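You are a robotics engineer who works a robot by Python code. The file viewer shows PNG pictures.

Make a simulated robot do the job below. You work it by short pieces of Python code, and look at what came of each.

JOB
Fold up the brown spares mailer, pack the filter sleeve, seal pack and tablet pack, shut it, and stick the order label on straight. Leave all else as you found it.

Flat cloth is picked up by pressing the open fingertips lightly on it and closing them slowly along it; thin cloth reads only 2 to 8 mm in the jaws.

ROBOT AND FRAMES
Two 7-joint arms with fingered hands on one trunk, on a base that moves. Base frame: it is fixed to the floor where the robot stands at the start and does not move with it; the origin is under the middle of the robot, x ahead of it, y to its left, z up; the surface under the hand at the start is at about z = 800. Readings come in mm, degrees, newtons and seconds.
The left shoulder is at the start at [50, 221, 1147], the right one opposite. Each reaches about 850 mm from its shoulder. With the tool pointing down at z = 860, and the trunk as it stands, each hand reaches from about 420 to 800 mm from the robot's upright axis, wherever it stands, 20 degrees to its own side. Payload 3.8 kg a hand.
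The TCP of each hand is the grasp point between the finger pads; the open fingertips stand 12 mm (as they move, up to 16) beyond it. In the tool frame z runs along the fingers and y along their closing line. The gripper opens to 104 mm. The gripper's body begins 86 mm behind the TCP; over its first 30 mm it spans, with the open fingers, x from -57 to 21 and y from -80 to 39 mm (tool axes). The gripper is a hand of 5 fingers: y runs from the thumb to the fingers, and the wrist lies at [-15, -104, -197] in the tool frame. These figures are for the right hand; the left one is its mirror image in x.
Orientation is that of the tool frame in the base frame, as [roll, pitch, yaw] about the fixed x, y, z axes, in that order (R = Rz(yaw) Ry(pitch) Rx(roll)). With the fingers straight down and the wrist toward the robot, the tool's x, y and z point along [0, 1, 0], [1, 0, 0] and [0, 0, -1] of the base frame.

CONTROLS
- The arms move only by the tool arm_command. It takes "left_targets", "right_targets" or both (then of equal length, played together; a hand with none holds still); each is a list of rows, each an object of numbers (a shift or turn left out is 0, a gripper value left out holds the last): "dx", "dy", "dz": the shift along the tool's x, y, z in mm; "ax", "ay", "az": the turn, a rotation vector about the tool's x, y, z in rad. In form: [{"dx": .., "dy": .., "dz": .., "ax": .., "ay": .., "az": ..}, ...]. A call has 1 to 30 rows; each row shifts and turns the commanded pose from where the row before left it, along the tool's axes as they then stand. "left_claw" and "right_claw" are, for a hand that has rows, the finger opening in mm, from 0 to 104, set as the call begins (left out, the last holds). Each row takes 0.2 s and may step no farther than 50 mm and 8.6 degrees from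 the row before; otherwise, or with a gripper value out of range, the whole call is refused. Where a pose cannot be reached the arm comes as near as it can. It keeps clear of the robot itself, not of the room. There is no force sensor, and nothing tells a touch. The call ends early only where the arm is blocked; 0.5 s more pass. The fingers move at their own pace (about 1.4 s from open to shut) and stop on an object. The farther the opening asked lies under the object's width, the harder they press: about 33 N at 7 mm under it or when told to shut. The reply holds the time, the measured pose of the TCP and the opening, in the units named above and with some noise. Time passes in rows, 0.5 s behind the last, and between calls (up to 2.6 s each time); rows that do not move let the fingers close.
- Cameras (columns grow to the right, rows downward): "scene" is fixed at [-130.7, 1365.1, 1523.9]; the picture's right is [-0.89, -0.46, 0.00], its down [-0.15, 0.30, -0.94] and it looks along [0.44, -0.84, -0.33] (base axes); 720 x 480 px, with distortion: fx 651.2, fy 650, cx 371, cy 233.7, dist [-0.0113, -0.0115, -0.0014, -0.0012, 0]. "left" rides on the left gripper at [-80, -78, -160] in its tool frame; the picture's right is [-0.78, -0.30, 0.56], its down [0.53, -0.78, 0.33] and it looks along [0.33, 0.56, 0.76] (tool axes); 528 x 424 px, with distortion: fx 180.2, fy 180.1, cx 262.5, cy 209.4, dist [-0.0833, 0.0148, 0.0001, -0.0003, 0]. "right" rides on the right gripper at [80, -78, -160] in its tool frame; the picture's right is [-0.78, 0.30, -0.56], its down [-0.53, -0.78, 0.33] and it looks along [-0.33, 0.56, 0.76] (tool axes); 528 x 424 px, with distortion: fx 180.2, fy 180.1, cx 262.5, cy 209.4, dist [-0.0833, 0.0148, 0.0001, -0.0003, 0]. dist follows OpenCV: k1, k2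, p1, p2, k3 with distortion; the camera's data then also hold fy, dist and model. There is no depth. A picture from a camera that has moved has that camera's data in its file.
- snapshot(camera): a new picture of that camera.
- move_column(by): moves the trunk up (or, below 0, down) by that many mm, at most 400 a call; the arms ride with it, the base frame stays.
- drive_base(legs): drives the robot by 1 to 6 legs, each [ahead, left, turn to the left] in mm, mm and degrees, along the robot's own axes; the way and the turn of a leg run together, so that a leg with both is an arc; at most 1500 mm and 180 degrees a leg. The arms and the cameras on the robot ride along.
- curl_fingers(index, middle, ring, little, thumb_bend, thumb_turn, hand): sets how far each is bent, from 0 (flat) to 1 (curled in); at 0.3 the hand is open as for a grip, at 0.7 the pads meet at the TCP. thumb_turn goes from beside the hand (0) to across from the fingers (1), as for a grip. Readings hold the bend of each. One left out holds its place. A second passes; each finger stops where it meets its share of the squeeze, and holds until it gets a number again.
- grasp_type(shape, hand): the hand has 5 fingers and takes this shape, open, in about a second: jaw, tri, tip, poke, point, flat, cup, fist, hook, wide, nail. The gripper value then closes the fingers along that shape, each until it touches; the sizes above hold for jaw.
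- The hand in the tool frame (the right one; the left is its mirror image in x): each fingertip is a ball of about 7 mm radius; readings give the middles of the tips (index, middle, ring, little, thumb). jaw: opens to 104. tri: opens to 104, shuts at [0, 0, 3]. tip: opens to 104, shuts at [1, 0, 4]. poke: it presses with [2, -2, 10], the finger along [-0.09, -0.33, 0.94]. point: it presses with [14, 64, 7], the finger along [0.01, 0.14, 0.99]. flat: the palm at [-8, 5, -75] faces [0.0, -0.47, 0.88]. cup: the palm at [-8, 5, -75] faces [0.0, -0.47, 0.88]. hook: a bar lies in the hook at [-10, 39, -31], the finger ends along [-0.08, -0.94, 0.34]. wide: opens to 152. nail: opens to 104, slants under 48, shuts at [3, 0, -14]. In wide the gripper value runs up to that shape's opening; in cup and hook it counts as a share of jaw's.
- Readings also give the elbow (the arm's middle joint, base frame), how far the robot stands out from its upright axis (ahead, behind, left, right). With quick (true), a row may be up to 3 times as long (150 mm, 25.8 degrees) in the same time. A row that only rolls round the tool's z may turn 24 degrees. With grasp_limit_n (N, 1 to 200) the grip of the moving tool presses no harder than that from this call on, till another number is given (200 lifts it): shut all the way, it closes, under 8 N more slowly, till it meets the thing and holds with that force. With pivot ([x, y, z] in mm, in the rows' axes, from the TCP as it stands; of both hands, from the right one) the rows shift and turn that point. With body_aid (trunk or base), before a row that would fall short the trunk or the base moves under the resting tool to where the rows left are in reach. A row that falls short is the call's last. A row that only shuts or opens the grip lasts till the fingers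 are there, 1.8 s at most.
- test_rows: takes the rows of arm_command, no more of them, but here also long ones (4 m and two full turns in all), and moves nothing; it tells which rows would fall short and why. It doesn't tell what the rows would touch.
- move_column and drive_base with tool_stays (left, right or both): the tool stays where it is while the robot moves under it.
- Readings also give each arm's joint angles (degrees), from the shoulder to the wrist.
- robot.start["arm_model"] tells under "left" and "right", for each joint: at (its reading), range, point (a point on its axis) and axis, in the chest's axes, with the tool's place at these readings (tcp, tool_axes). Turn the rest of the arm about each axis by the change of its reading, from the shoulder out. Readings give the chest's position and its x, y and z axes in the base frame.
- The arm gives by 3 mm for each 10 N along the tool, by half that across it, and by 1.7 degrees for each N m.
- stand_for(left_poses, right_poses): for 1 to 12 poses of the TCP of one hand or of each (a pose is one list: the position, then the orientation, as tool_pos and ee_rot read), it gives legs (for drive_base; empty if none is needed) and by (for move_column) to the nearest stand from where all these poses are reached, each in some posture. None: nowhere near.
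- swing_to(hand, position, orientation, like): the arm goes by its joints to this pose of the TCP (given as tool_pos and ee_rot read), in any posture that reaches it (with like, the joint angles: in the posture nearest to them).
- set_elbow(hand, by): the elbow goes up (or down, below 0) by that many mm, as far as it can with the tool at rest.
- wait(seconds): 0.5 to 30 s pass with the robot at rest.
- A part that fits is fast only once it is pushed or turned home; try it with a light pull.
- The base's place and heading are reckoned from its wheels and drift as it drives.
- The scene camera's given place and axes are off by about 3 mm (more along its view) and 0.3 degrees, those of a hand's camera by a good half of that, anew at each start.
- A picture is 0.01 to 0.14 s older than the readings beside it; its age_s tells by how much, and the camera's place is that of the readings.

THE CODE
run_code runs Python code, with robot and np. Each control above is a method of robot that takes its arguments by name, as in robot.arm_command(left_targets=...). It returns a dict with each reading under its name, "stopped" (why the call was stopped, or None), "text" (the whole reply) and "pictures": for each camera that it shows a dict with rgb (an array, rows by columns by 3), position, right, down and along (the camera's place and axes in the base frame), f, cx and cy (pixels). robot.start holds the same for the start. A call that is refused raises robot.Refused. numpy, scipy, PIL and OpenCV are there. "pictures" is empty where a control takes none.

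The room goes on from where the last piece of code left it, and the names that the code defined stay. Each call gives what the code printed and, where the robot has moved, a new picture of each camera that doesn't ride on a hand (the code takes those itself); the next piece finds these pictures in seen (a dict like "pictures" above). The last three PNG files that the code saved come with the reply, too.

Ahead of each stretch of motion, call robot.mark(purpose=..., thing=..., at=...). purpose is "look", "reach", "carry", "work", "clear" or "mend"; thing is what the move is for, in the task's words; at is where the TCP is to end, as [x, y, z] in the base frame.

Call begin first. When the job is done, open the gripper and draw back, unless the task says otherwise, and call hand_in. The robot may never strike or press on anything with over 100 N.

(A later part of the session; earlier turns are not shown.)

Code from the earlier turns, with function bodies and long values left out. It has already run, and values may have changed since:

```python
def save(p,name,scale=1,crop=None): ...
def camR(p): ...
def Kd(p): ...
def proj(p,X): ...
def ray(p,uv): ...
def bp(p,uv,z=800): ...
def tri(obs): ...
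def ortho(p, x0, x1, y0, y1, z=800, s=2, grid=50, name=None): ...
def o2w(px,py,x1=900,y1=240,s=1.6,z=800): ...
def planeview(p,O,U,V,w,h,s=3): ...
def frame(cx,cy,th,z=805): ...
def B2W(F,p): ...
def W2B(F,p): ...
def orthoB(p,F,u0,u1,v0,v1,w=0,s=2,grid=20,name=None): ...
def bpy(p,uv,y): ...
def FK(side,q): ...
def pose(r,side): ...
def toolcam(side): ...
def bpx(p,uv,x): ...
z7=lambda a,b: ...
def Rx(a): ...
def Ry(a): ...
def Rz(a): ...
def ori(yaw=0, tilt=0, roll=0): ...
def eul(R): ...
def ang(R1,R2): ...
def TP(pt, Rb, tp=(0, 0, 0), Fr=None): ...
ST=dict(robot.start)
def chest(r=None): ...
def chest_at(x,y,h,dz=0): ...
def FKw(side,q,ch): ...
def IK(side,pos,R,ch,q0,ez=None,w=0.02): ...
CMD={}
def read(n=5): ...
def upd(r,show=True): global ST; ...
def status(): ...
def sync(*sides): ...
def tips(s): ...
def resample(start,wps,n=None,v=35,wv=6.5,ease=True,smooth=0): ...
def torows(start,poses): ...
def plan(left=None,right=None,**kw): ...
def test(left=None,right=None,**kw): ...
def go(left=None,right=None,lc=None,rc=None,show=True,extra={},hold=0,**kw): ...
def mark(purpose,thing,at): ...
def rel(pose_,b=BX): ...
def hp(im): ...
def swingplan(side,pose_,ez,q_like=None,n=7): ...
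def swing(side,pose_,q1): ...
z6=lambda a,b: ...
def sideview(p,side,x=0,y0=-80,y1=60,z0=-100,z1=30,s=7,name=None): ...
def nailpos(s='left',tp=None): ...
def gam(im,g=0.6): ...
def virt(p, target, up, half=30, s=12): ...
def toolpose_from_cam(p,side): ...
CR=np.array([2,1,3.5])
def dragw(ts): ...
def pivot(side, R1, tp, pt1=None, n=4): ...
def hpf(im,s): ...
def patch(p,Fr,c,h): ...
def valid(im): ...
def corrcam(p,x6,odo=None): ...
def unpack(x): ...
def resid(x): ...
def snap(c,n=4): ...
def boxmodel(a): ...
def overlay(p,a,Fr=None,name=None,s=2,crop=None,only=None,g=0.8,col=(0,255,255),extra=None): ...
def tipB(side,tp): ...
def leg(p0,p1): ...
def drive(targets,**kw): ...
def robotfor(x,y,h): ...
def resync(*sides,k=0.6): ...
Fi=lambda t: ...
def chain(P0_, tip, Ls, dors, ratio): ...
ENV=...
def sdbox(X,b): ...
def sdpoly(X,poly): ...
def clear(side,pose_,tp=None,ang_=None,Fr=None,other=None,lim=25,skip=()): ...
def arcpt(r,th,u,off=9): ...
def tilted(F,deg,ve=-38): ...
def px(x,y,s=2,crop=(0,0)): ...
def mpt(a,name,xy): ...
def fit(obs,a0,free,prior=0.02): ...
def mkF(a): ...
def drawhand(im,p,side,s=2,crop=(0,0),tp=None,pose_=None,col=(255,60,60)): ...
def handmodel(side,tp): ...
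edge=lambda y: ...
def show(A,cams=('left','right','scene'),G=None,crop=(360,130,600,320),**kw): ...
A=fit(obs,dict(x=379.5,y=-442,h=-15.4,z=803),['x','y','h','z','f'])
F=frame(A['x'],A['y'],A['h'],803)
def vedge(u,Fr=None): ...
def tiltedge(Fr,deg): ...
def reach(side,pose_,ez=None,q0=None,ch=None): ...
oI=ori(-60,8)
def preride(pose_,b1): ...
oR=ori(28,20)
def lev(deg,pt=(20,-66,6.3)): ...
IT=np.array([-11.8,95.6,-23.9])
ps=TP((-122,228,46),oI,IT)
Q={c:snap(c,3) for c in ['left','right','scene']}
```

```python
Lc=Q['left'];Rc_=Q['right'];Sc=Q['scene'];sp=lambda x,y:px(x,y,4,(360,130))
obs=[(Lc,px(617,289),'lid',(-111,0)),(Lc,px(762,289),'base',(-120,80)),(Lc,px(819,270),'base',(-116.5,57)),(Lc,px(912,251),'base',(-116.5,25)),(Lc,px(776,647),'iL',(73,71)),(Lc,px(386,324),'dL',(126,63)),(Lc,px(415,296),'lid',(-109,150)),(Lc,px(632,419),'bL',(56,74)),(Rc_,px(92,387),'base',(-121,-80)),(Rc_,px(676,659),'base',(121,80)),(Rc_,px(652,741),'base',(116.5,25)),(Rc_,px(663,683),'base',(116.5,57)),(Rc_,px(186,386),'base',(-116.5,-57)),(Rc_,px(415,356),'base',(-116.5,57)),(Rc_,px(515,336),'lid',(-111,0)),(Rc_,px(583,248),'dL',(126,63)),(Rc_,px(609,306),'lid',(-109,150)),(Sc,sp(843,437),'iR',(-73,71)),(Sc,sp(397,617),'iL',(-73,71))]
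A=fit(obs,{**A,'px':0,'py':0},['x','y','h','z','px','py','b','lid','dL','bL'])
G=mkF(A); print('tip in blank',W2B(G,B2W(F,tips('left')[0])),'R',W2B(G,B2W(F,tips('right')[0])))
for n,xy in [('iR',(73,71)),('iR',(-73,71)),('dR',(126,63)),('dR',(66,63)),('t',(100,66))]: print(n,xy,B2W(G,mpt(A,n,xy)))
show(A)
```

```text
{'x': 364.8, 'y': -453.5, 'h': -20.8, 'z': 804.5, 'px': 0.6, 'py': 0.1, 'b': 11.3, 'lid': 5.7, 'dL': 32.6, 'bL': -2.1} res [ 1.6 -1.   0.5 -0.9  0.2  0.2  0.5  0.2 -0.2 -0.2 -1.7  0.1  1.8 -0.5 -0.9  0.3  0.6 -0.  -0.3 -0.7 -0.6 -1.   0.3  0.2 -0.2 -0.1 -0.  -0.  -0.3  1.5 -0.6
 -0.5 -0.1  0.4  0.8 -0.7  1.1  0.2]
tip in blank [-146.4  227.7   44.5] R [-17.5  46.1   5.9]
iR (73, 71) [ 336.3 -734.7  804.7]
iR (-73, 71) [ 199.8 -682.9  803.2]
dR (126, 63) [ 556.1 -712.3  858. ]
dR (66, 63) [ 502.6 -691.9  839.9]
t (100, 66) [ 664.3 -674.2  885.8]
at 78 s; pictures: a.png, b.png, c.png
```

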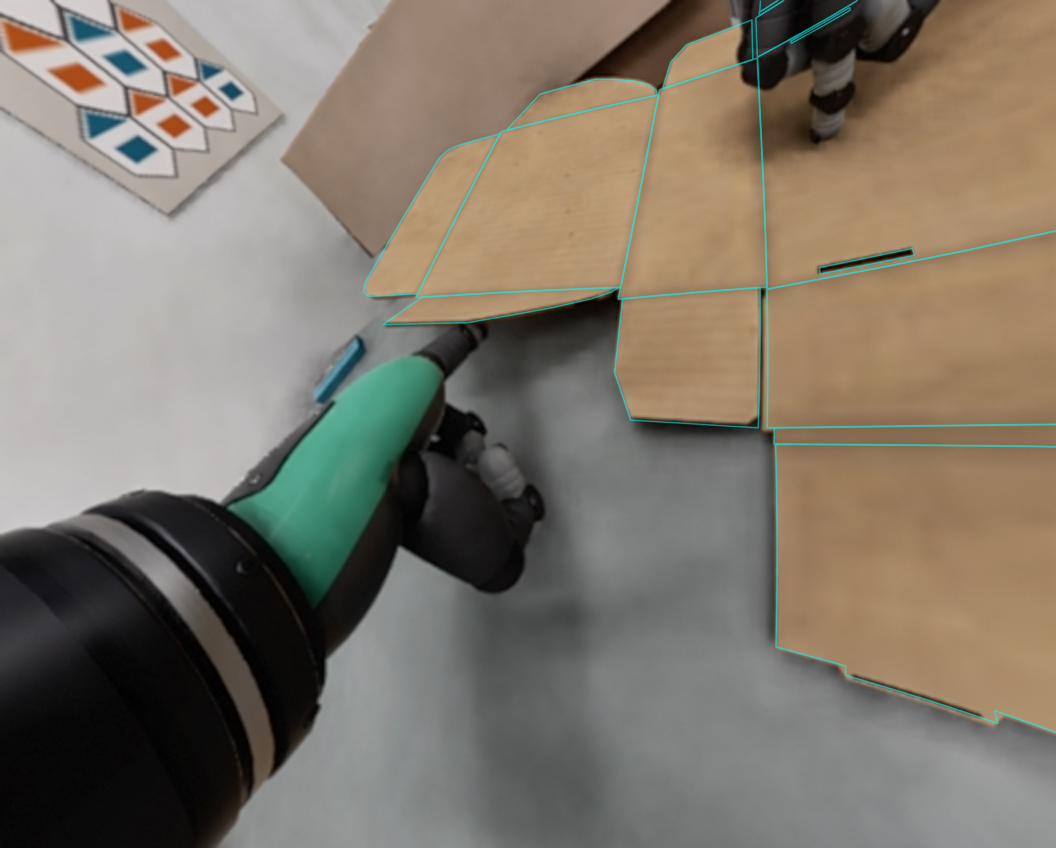

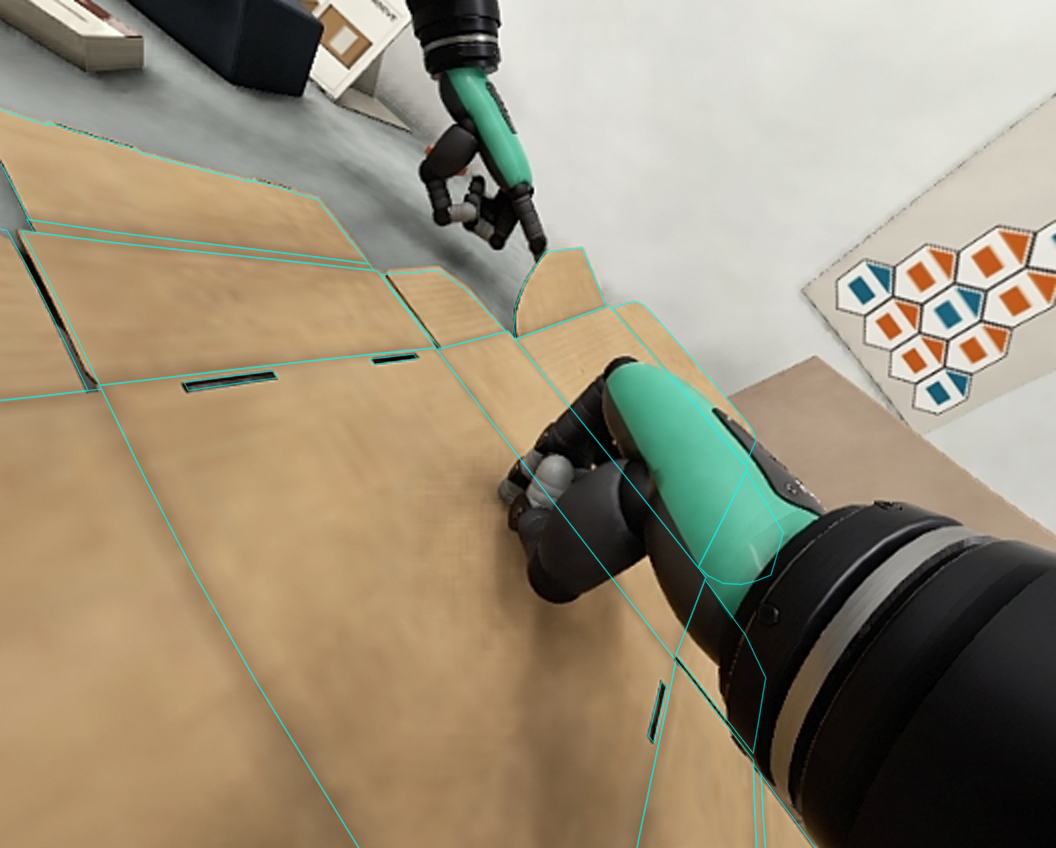

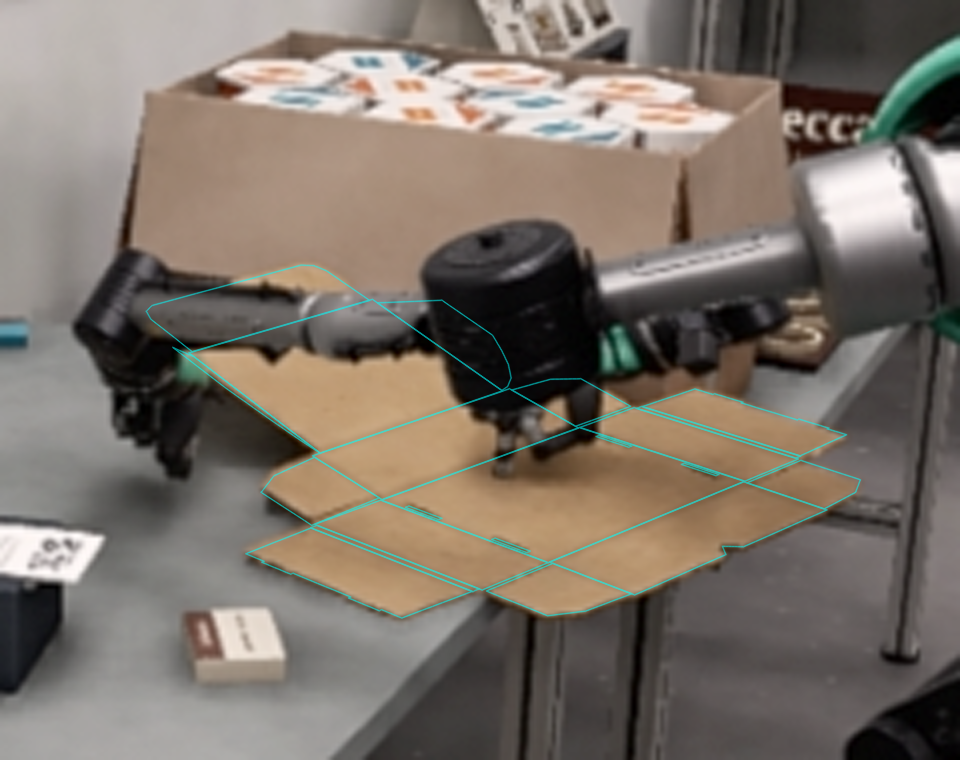

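```python
F=frame(364.8,-453.5,-20.8,803)
wp=[TP((-125,226,48),ori(-57,12),IT),TP((-100,220,54),ori(-60,16),IT)]+[TP(arcpt(145,th,-98,10),ori(-60-(th-25)*0.15,18+(th-25)*0.08),IT) for th in (35,45,55,65,75)]
for w_,th in zip(wp,(18,25,35,45,55,65,75)): print(th,clear('left',w_,None,{'b':th,'dL':30},other=(CMD['right'],None),lim=15),reach('left',w_))
print(clear('right',CMD['right'],None,{'b':75,'lid':10}))
```

```text
18 lid:index 5 | dL:index -10 q [ 77  32 -80  46 126 -53 -74] e 0/0 el [ 299.  -72. 1059.]
25 lid:index -7 | dL:index -11,palm -2,middle 4 q [ 78  31 -84  46 135 -52 -80] e 0/0 el [ 300.  -78. 1059.]
35 lid:index -8 | dL:index -10,palm -2,middle 4 q [ 77  36 -81  53 135 -52 -79] e 0/0 el [ 293.  -54. 1059.]
45 lid:index -8 | dL:index -11,palm -4,middle 6 q [ 75  40 -76  59 131 -53 -76] e 0/0 el [ 286.  -36. 1059.]
55 lid:index -8 | dL:index -9,palm -3,middle 9 q [ 74  43 -73  65 129 -54 -74] e 0/0 el [ 278.  -19. 1059.]
65 lid:index -8 | dL:index -8,palm -3,middle 13 q [ 72  47 -70  71 128 -55 -73] e 0/0 el [ 268.   -1. 1059.]
75 lid:index -7 | dL:index -7,palm -1 q [ 70  51 -68  77 128 -56 -72] e 0/0 el [ 257.   16. 1059.]
table:index -2,thumb 17 | base:index -6,thumb 14,middle 25 | b:middle 12,ring 12,little 14 | lid:palm 17,little 21,ring 25
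at 78 s; pictures: none, as the robot has not moved
```

```python
mark('work','back wall of the mailer',wp[-1][0])
go(wp[:2],v=14,show=False)
go(wp[2:],pivot('right',F['R']@ori(30,28),CR),v=20,wv=4)
print(tips('left')[0],tips('right')[0])
Q={c:snap(c,3) for c in ['left','right','scene']}
A.update(b=75,lid=10,dL=35,px=0,py=0,z=803); show(A)
```

```text
left box [-178.7  107.7   81.2] err [-2.5  1.6  1.7] aerr [-0.3 -0.2  0.2] w 91.1 elbow [256.7, 16.0, 1060.9] q [ 70.  51. -68.  77. 128. -56. -72.]
right box [-16.1  47.1  10.7] err [-0.8 -0.7  6.1] aerr [0.5 0.2 0.3] w 0.1 elbow [62.4, -781.0, 977.4] q [ 52.  40. -81. 117. -13. -55.  76.]
[-98.4 132.1 151.4] [-17.8  44.2   7.3]
at 82 s; pictures: scene, a.png, b.png, c.png
```

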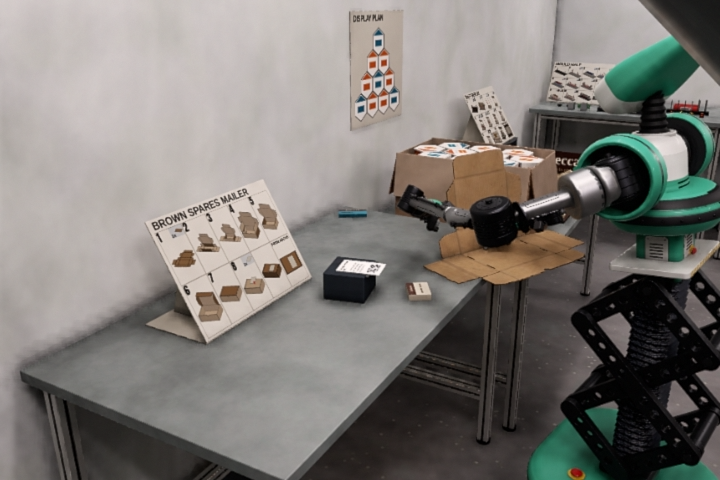

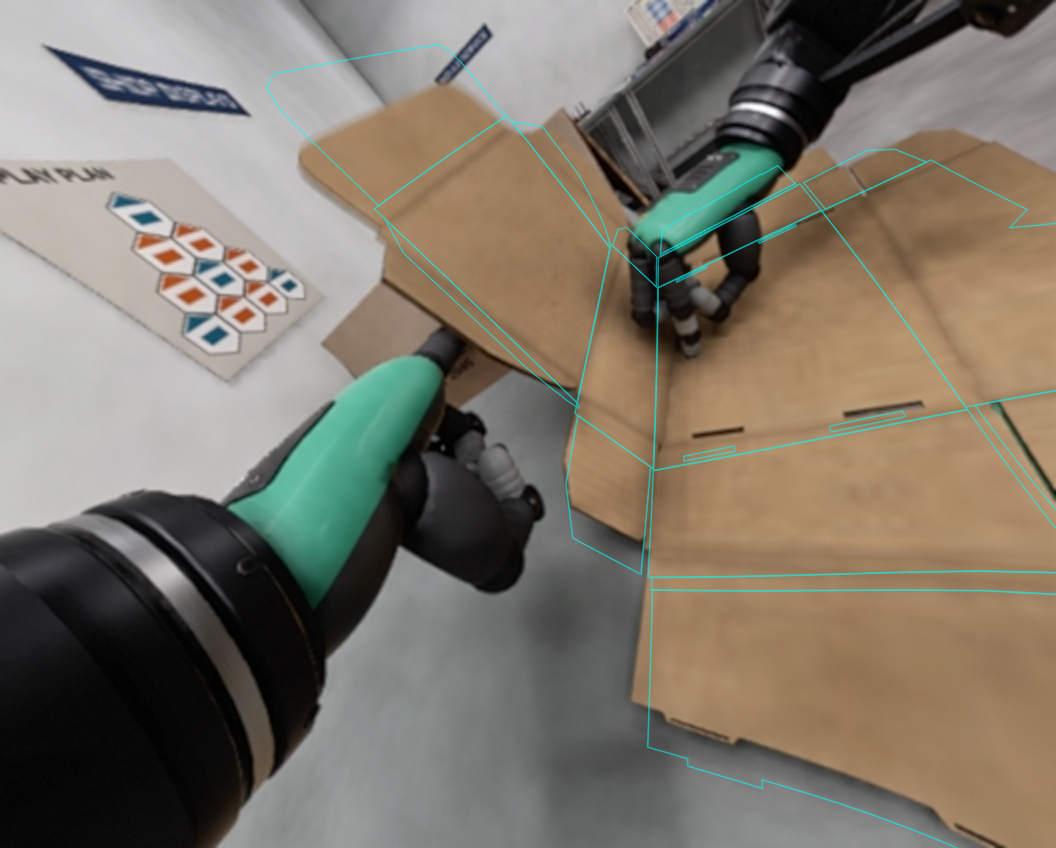

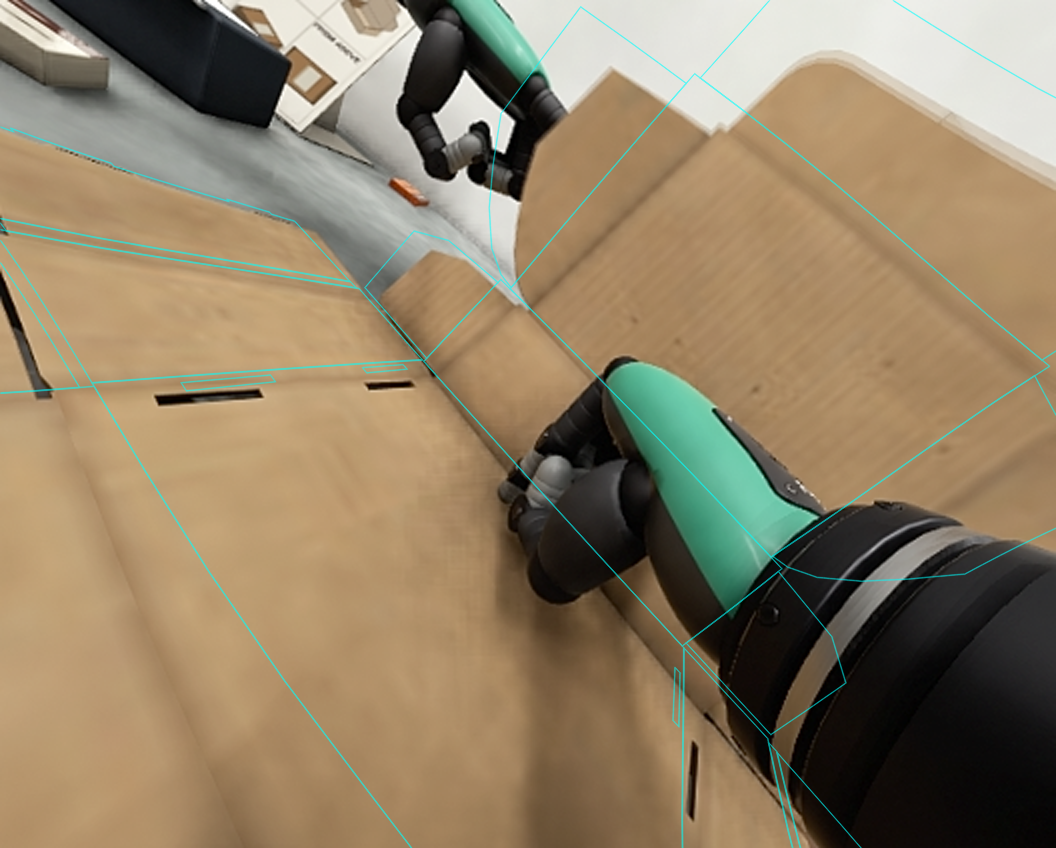

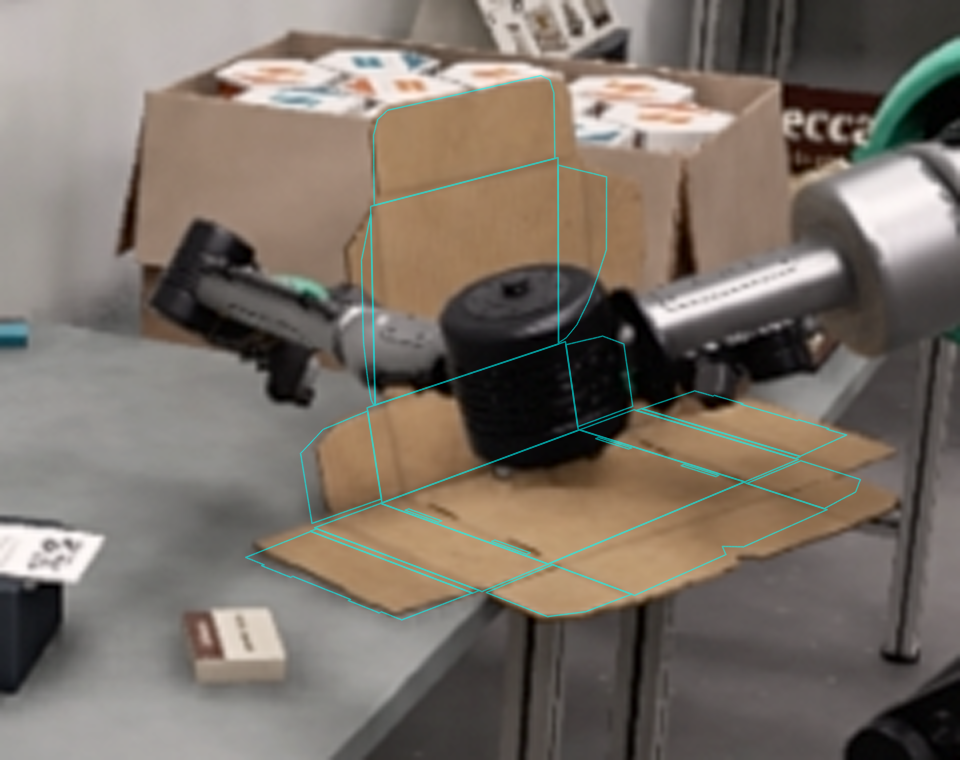

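```python
Lc=Q['left'];Rc_=Q['right'];Sc=Q['scene']
obs=[(Lc,px(660,447),'base',(-120,80)),(Lc,px(693,436),'base',(-116.5,57)),(Lc,px(743,429),'base',(-116.5,25)),(Lc,px(845,414),'base',(-116.5,-25)),(Lc,px(922,403),'base',(-116.5,-57)),(Lc,px(632,702),'iL',(73,71)),(Lc,px(383,279),'dL',(126,63)),(Lc,px(570,505),'bL',(56,74)),(Rc_,px(43,395),'base',(-121,-80)),(Rc_,px(706,715),'base',(121,80)),(Rc_,px(692,819),'base',(116.5,25)),(Rc_,px(695,743),'base',(116.5,57)),(Rc_,px(157,401),'base',(-116.5,-57)),(Rc_,px(413,384),'base',(-116.5,57)),(Rc_,px(526,306),'lid',(-111,0)),(Rc_,px(612,69),'dL',(126,63)),(Rc_,px(722,128),'lid',(-109,150)),(Sc,sp(893,452),'iR',(-73,71)),(Sc,sp(397,612),'iL',(-73,71)),(Sc,sp(374,213),'lid',(-109,150))]
A=fit(obs,A,['x','y','h','z','px','py','b','lid','dL','bL'])
G=mkF(A); print('tip in blank',W2B(G,B2W(F,tips('left')[0])),'R',W2B(G,B2W(F,tips('right')[0])))
for n,xy in [('iR',(73,71)),('iR',(-73,71)),('dR',(126,63)),('dR',(66,63)),('t',(100,66)),('bR',(56,74))]: print(n,xy,B2W(G,mpt(A,n,xy)))
print([round(vedge(u,G)) for u in (-200,-120,0,120)])
show(A)
```

```text
{'x': 342.6, 'y': -454.8, 'h': -26.4, 'z': 802.6, 'px': 1.0, 'py': 0.3, 'b': 69.7, 'lid': 6.0, 'dL': 22.4, 'bL': -6.1} res [ 1.4 -1.1  1.4  0.1  2.2 -0.  -0.   0.4  0.1  0.2  2.3 -1.5 -1.5 -0.1 -0.  -0.   0.8 -0.2 -0.8 -1.  -0.3 -0.4  0.5  1.1  0.3 -0.6 -1.1  0.1  1.   1.6  0.3
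 -0.5 -1.  -0.1  1.2  0.2 -0.   0.9  0.7 -2.5]
tip in blank [-122.5  143.8  148.8] R [-33.1  61.7   6.5]
iR (73, 71) [ 286.8 -731.8  802.6]
iR (-73, 71) [ 156.  -667.   800.1]
dR (126, 63) [ 383.1 -670.1  995.1]
dR (66, 63) [ 370.9 -663.7  936.7]
t (100, 66) [ 434.8 -613.6 1084.9]
bR (56, 74) [ 343.3 -672.   855.9]
[-84, -47, 9, 65]
at 82 s; pictures: a.png, b.png, c.png
```

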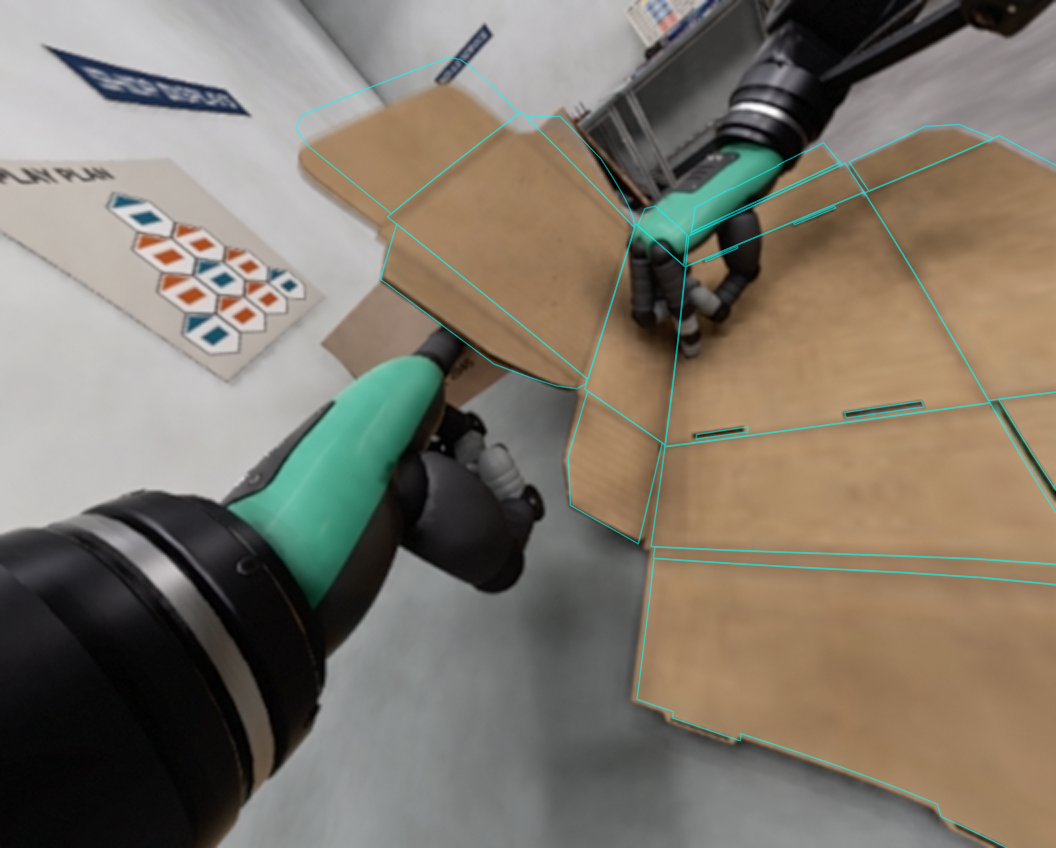

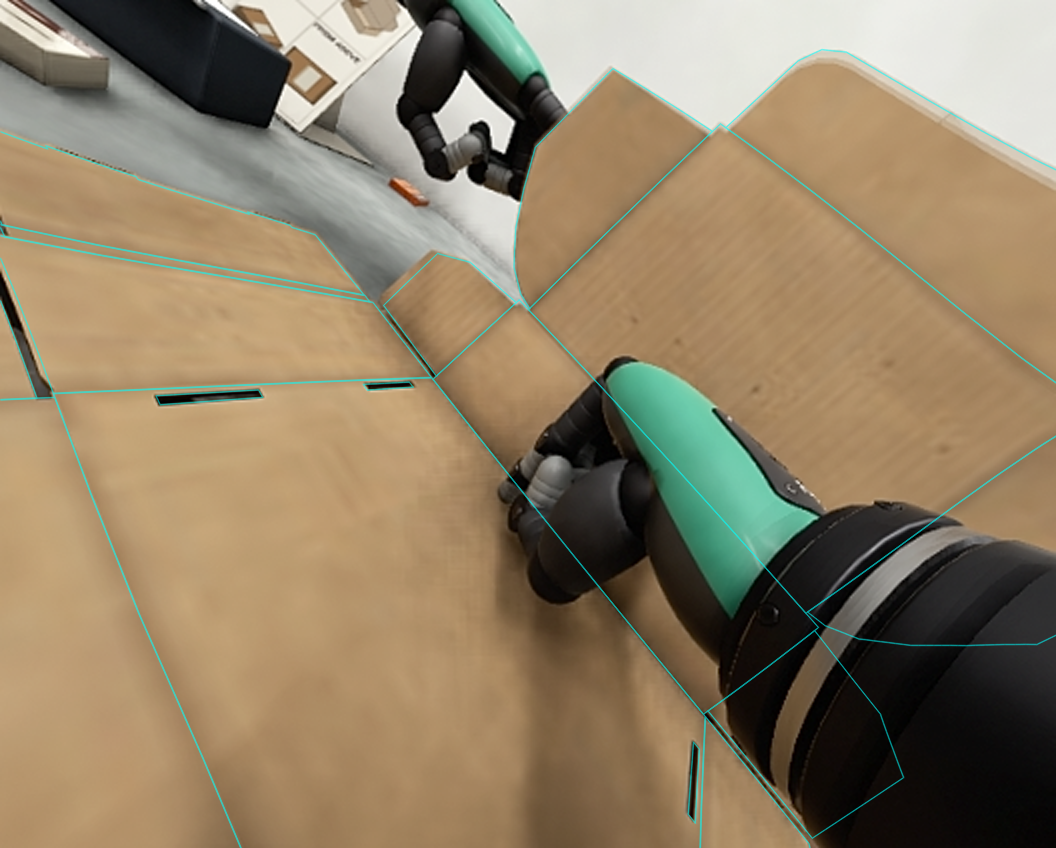

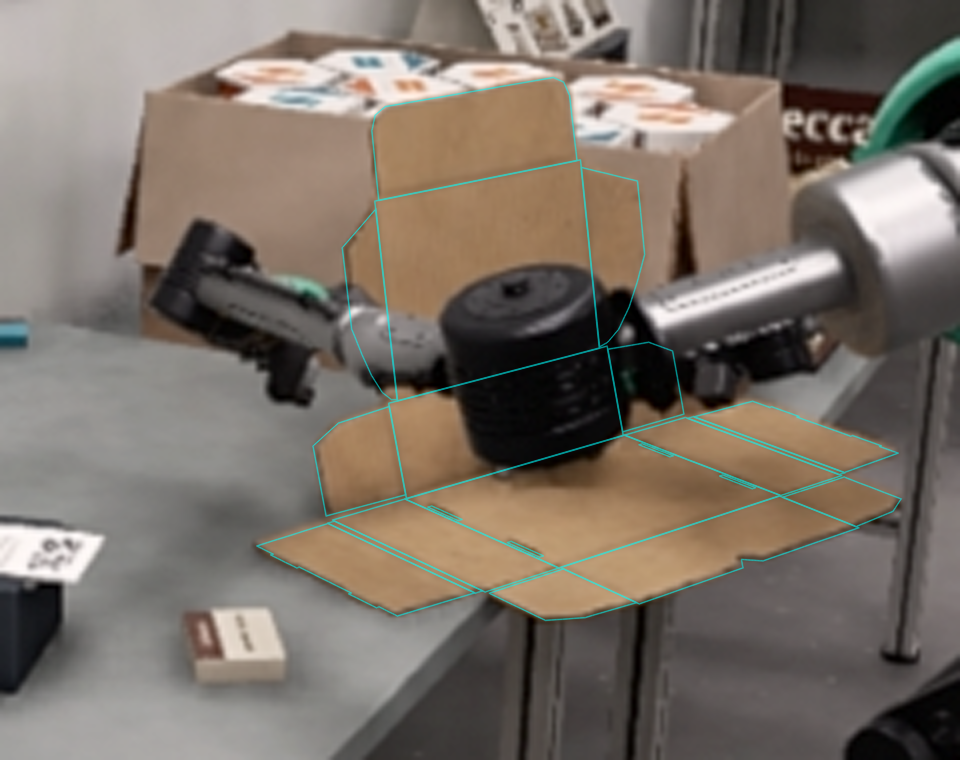

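```python
F=frame(342.6,-454.8,-26.4,803)
R0=CMD['left'][1]; oc=F['R'].T@R0
mark('mend','brown spares mailer',TP((-215,170,125),oc,IT)[0])
b=tipB('right',CR); ob=F['R'].T@CMD['right'][1]
go([TP((-125,165,135),oc,IT),TP((-135,185,122),oc,IT),TP((-230,165,130),oc,IT)],[TP(b+[0,0,2],ob,CR)],v=25)
Q={c:snap(c,3) for c in ['left','right','scene']}
A.update(b=58,lid=0,dL=10,px=0,py=0,z=803,bL=0); show(A)
```

```text
left box [-307.2  137.9   72. ] err [-1.4 -0.  -0. ] aerr [-0.1 -0.2 -0.2] w 84.4 elbow [289.5, -33.9, 1065.1] q [ 76.  40. -65.  41. 131. -76. -89.]
right box [-32.6  64.3   8.3] err [-1.7 -1.   1.7] aerr [ 0.3 -0.   0.2] w 0.1 elbow [61.5, -780.7, 974.6] q [ 52.  40. -81. 117. -13. -55.  76.]
at 84 s; pictures: scene, a.png, b.png, c.png
```

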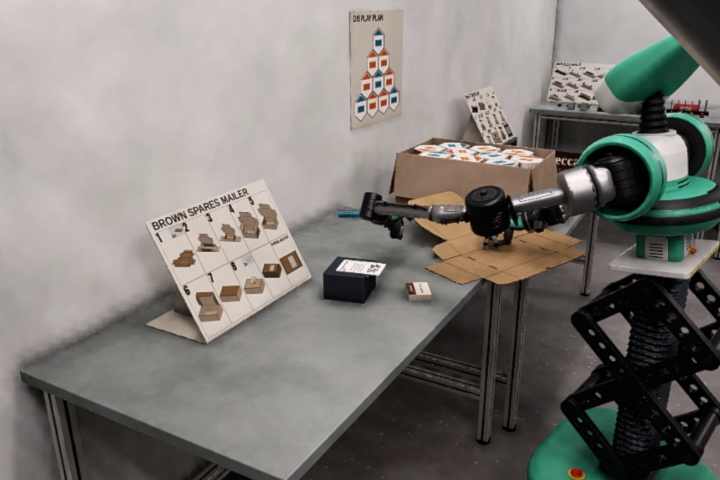

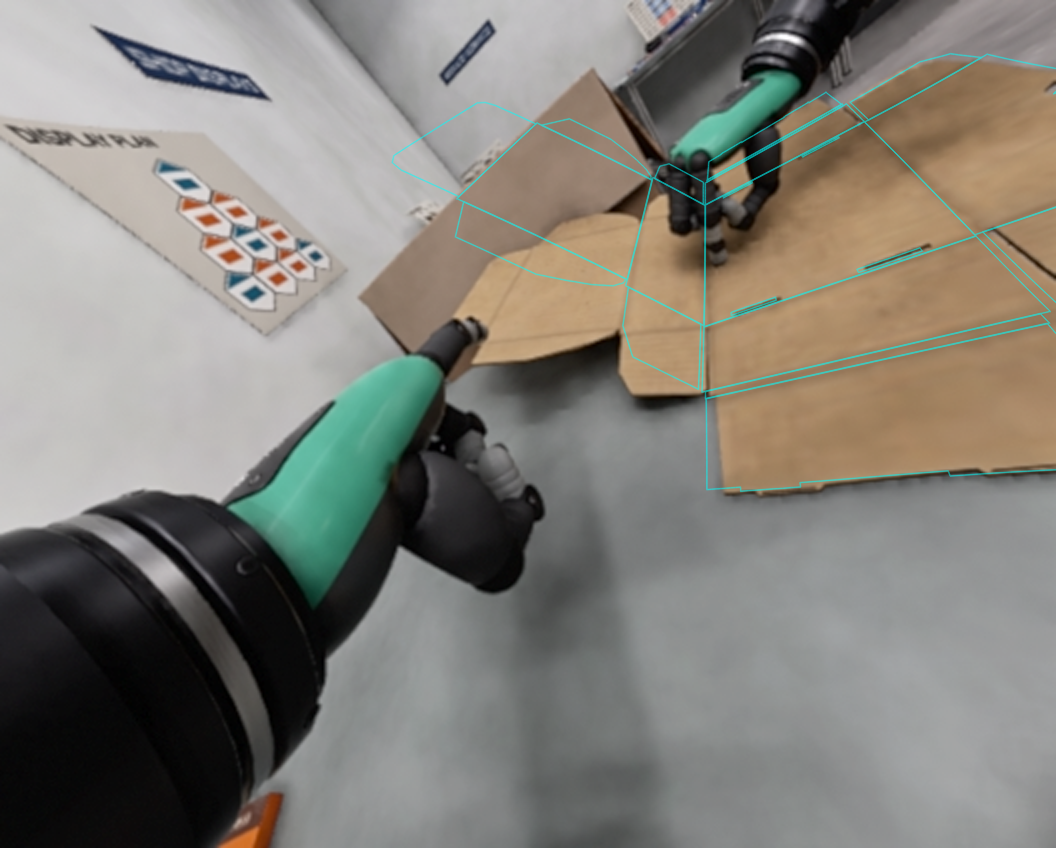

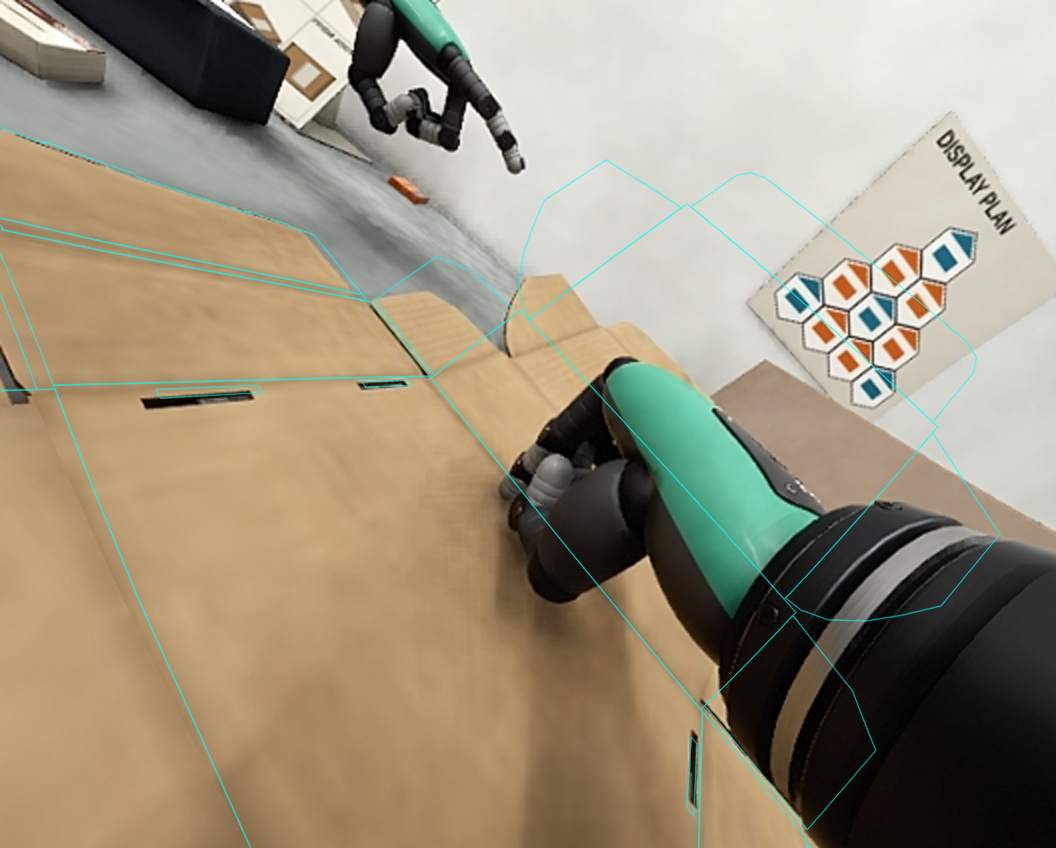

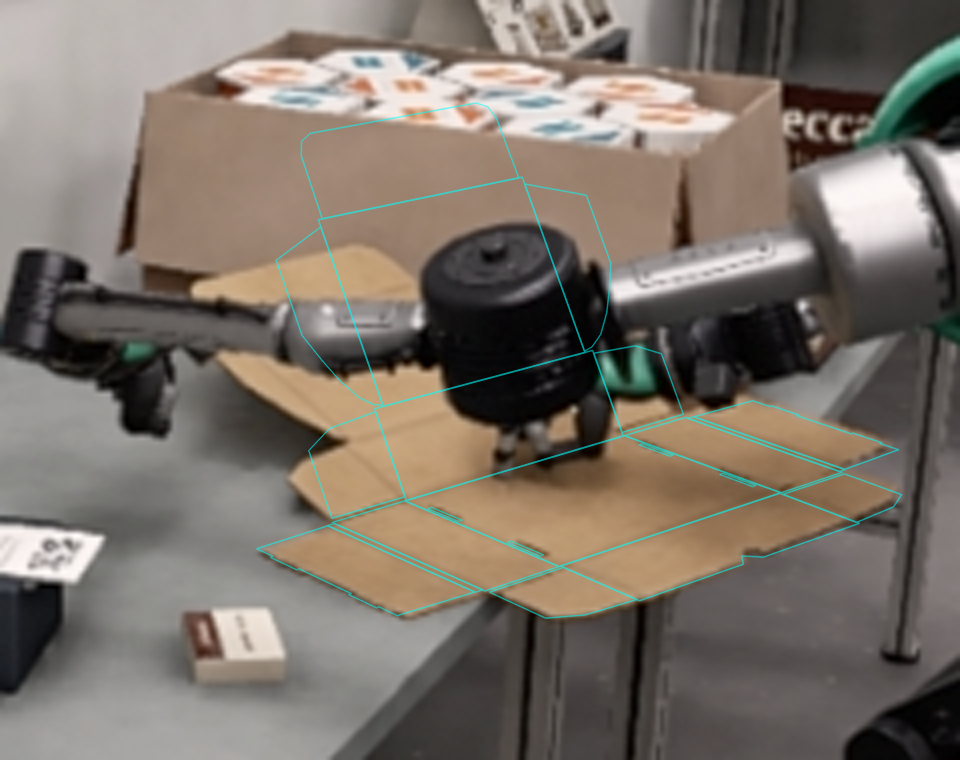

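```python
Q={c:snap(c,3) for c in ['left','right','scene']}
Lc=Q['left'];Rc_=Q['right'];Sc=Q['scene']
obs=[(Lc,px(737,315),'base',(-116.5,57)),(Lc,px(782,298),'base',(-116.5,25)),(Lc,px(866,268),'base',(-116.5,-25)),(Lc,px(930,245),'base',(-116.5,-57)),(Lc,px(723,492),'iL',(73,71)),(Lc,px(470,364),'dL',(126,63)),(Lc,px(529,359),'dL',(66,63)),(Lc,px(632,395),'bL',(56,74)),(Lc,px(619,331),'lid',(-111,0)),(Rc_,px(20,400),'base',(-121,-80)),(Rc_,px(701,702),'base',(121,80)),(Rc_,px(692,808),'base',(116.5,25)),(Rc_,px(695,733),'base',(116.5,57)),(Rc_,px(143,403),'base',(-116.5,-57)),(Rc_,px(407,383),'base',(-116.5,57)),(Rc_,px(511,355),'lid',(-111,0)),(Rc_,px(562,274),'dL',(126,63)),(Rc_,px(599,327),'lid',(-109,150)),(Sc,sp(894,452),'iR',(-73,71)),(Sc,sp(403,616),'iL',(-73,71)),(Sc,sp(357,245),'t',(98,66)),(Sc,sp(192,287),'t',(-100,64))]
A=fit(obs,{**A,'b':22},['x','y','h','b','lid','dL','bL','t'])
show(A)
```

```text
{'x': 341.3, 'y': -455.8, 'h': -24.5, 'b': 21.1, 'lid': -2.1, 'dL': 18.4, 'bL': -4.3, 't': 2.8} res [-0.1 -1.7 -0.  -1.3 -0.7 -1.  -0.7 -1.   0.4 -1.4  0.6 -0.4  0.2 -0.6 -0.5  0.1  0.8 -3.2 -0.  -0.9 -0.4 -0.1 -0.4 -1.9 -0.8  0.2  0.3 -0.6 -2.  -0.4 -0.3
  1.1 -0.7  0.6  1.4  0.2 -0.4 -1.6  2.   0.6  1.9  0.2  0.5  0.3]
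at 84 s; pictures: a.png, b.png, c.png
```

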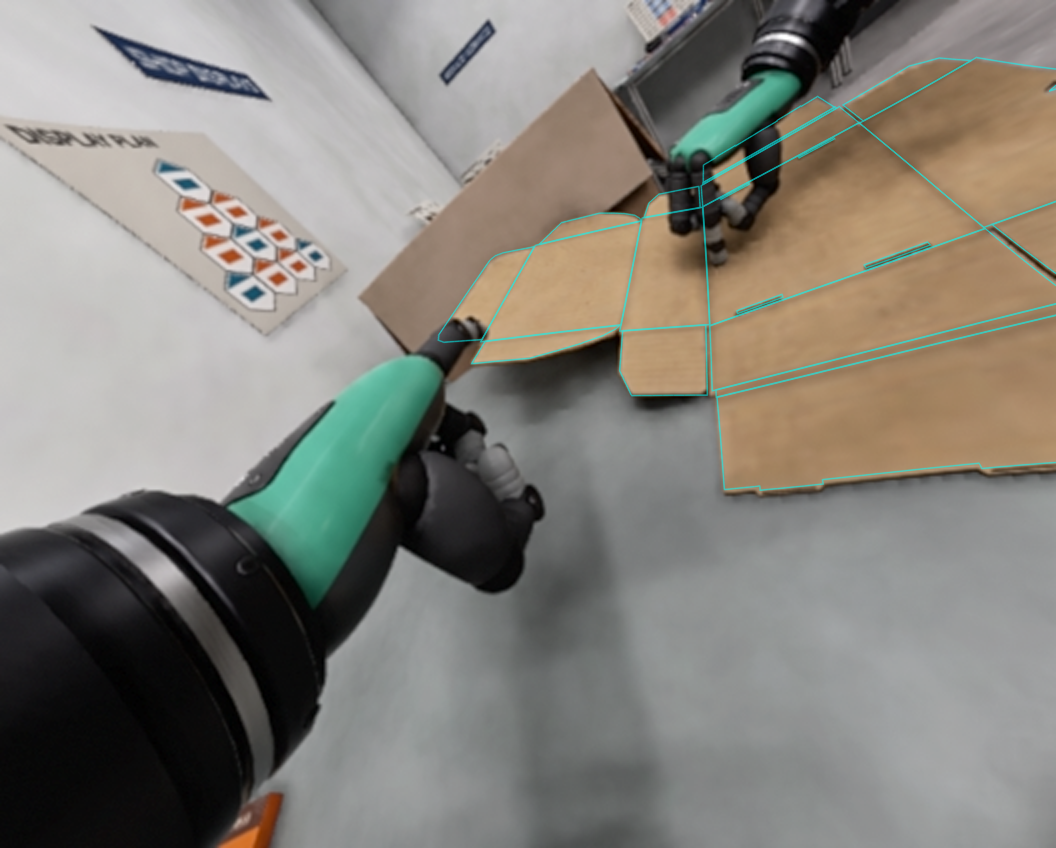

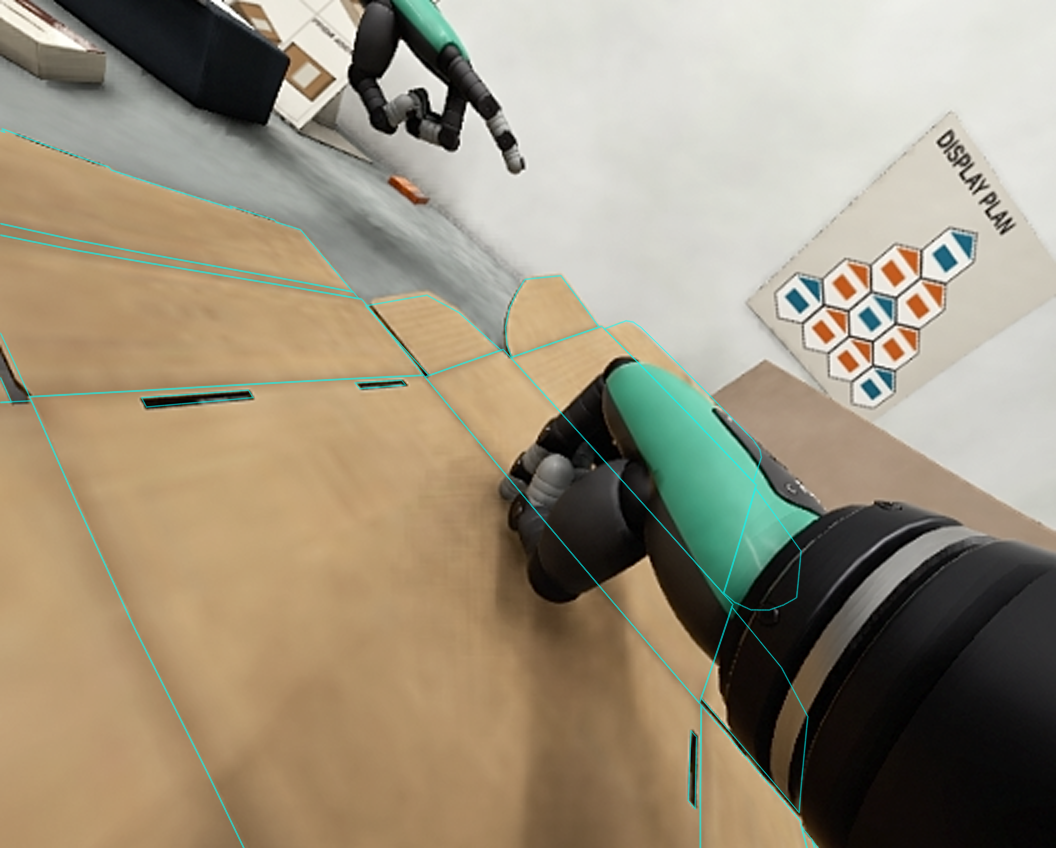

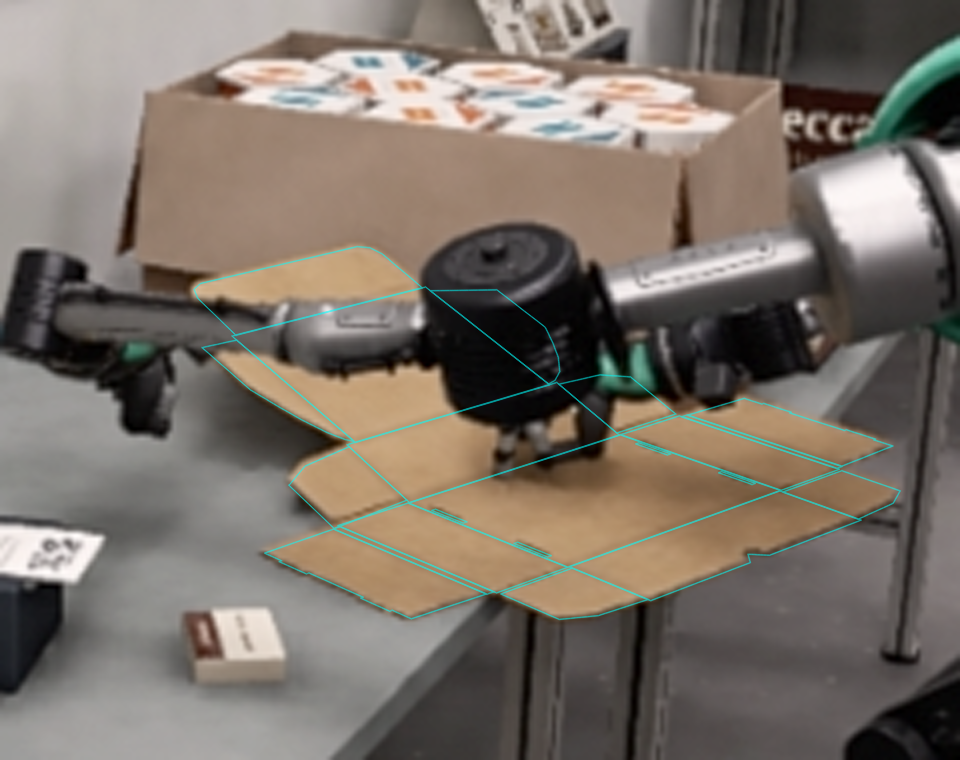

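```python
A.update(bL=0,t=0,lid=-1)
F=frame(A['x'],A['y'],A['h'],803)
ENV['carton']=((622,-945,880),(245,205,120),-1.4)
def wallpt(u,r,n,b): 
    t=np.radians(b); return np.array([u,78.5+r*np.cos(t)-n*np.sin(t),r*np.sin(t)+n*np.cos(t)])
Fs=(A['x'],A['y'],A['h']);Fe=(455,-420,-2.)
Fi=lambda t: frame(*(np.array(Fs)+(np.array(Fe)-np.array(Fs))*t),803)
oL=ori(-12,-22); oR=ori(22,14)
for u,r,n in ((158,90,25),(158,90,-8),(143,79.5,-8)):
    l=TP(wallpt(-u,r,n-3,21),oL,IT); r_=TP(wallpt(u,r,n+1,21),oR,CR)
    print('L',clear('left',l,None,A,lim=14),reach('left',l)); print('R',clear('right',r_,None,A,lim=30),reach('right',r_))
for t in (.5,1):
    l=TP(wallpt(-143,79.5,-11,21),ori(-12-12*t,-22),IT,Fi(t)); r_=TP(wallpt(143,79.5,-7,21),ori(22-12*t,14),CR,Fi(t))
    print('L',clear('left',l,None,A,Fi(t),lim=14),reach('left',l)); print('R',clear('right',r_,None,A,Fi(t),lim=14),reach('right',r_))
```

```text
L dL:index 10 q [ 75  44 -68  96  68 -82  24] e 0/0 el [ 278.  -14. 1065.]
R carton:palm 13,little 14 | bR:index 26 | dR:index 23 q [ 28  52 -31 120  27 -60  37] e 0/0 el [ -29. -814.  975.]
L bL:index 11 | dL:index 10 q [ 76  43 -74  91  68 -77  23] e 0/0 el [ 283.  -22. 1065.]
R carton:palm 8,little 9,ring 28 | bR:index 13,thumb 16 | dR:index -4,middle 11,ring 18 q [ 30  52 -36 115  25 -54  39] e 0/0 el [ -25. -813.  975.]
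L bL:index 1 | dL:index 5 q [ 76  43 -76  94  67 -76  26] e 0/0 el [ 282.  -22. 1065.]
R carton:palm 26,little 27 | table:index 20 | b:index 16,thumb 30 | bR:index 3,thumb 16,middle 22 | lid:index 19 | dR:index -5,middle 11,ring 15 q [ 31  52 -39 116  22 -55  43] e 0/0 el [ -20. -812.  975.]
L bL:index 1 | dL:index 5 q [ 74  46 -72  89  68 -76  22] e 0/0 el [ 273.   -5. 1065.]
R bR:index 3 | dR:index -5,middle 11 q [ 50  38 -51  95  28 -51  34] e 0/0 el [  68. -774.  975.]
L bL:index 1 | dL:index 5 q [ 73  49 -69  84  69 -76  19] e 0/0 el [ 267.    5. 1065.]
R bR:index 3 | dR:index -5,middle 11 q [ 57  17 -46  68  31 -47  15] e 0/0 el [ 141. -693.  975.]
at 84 s; pictures: none, as the robot has not moved
```

```python
oR=ori(22,20,-18)
lw=[TP(wallpt(-190,105,70,21),ori(-35,-5),IT),TP(wallpt(-158,90,25,21),oL,IT),TP(wallpt(-152,86,-11,21),oL,IT)+(14,)]
b=tipB('right',CR)
rw=[TP(b+[8,-6,25],ori(35,25),CR),TP(wallpt(140,75,32,21),oR,CR),TP(wallpt(151,84,16,21),oR,CR),TP(wallpt(151,84,-7,21),oR,CR)+(12,)]
for w_ in rw: print('R',clear('right',w_,None,A,lim=25))
for w_ in lw: print('L',clear('left',w_,None,A,lim=25))
mark('mend','brown spares mailer',rw[-1][0])
go(lw,rw,hold=1)
Q={c:snap(c,3) for c in ['left','right','scene']}
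show(A)
```

```text
R table:index 25 | base:index 21
R bR:index 25
R bR:index 14 | dR:index 14
R b:index 21 | bR:index 7,thumb 13,middle 24 | lid:index 22 | dR:index -4,middle 16,ring 24
L 
L dL:index 12
L table:index 17 | bL:index 7 | dL:index 7
left box [-184.5   72.3   34.2] err [-0.7  2.6 -0. ] aerr [-0.2 -0.3 -0.2] w 84.5 elbow [290.5, -20.7, 1108.1] q [ 89.  44. -92.  92.  76. -69.  26.]
right box [151.1 155.6  27.8] err [-1.7 -2.2  0.8] aerr [0.  0.  0.3] w 0.1 elbow [17.8, -841.8, 1046.0] q [ 60.  59. -78. 119.   4. -61.  62.]
at 87 s; pictures: scene, a.png, b.png, c.png
```

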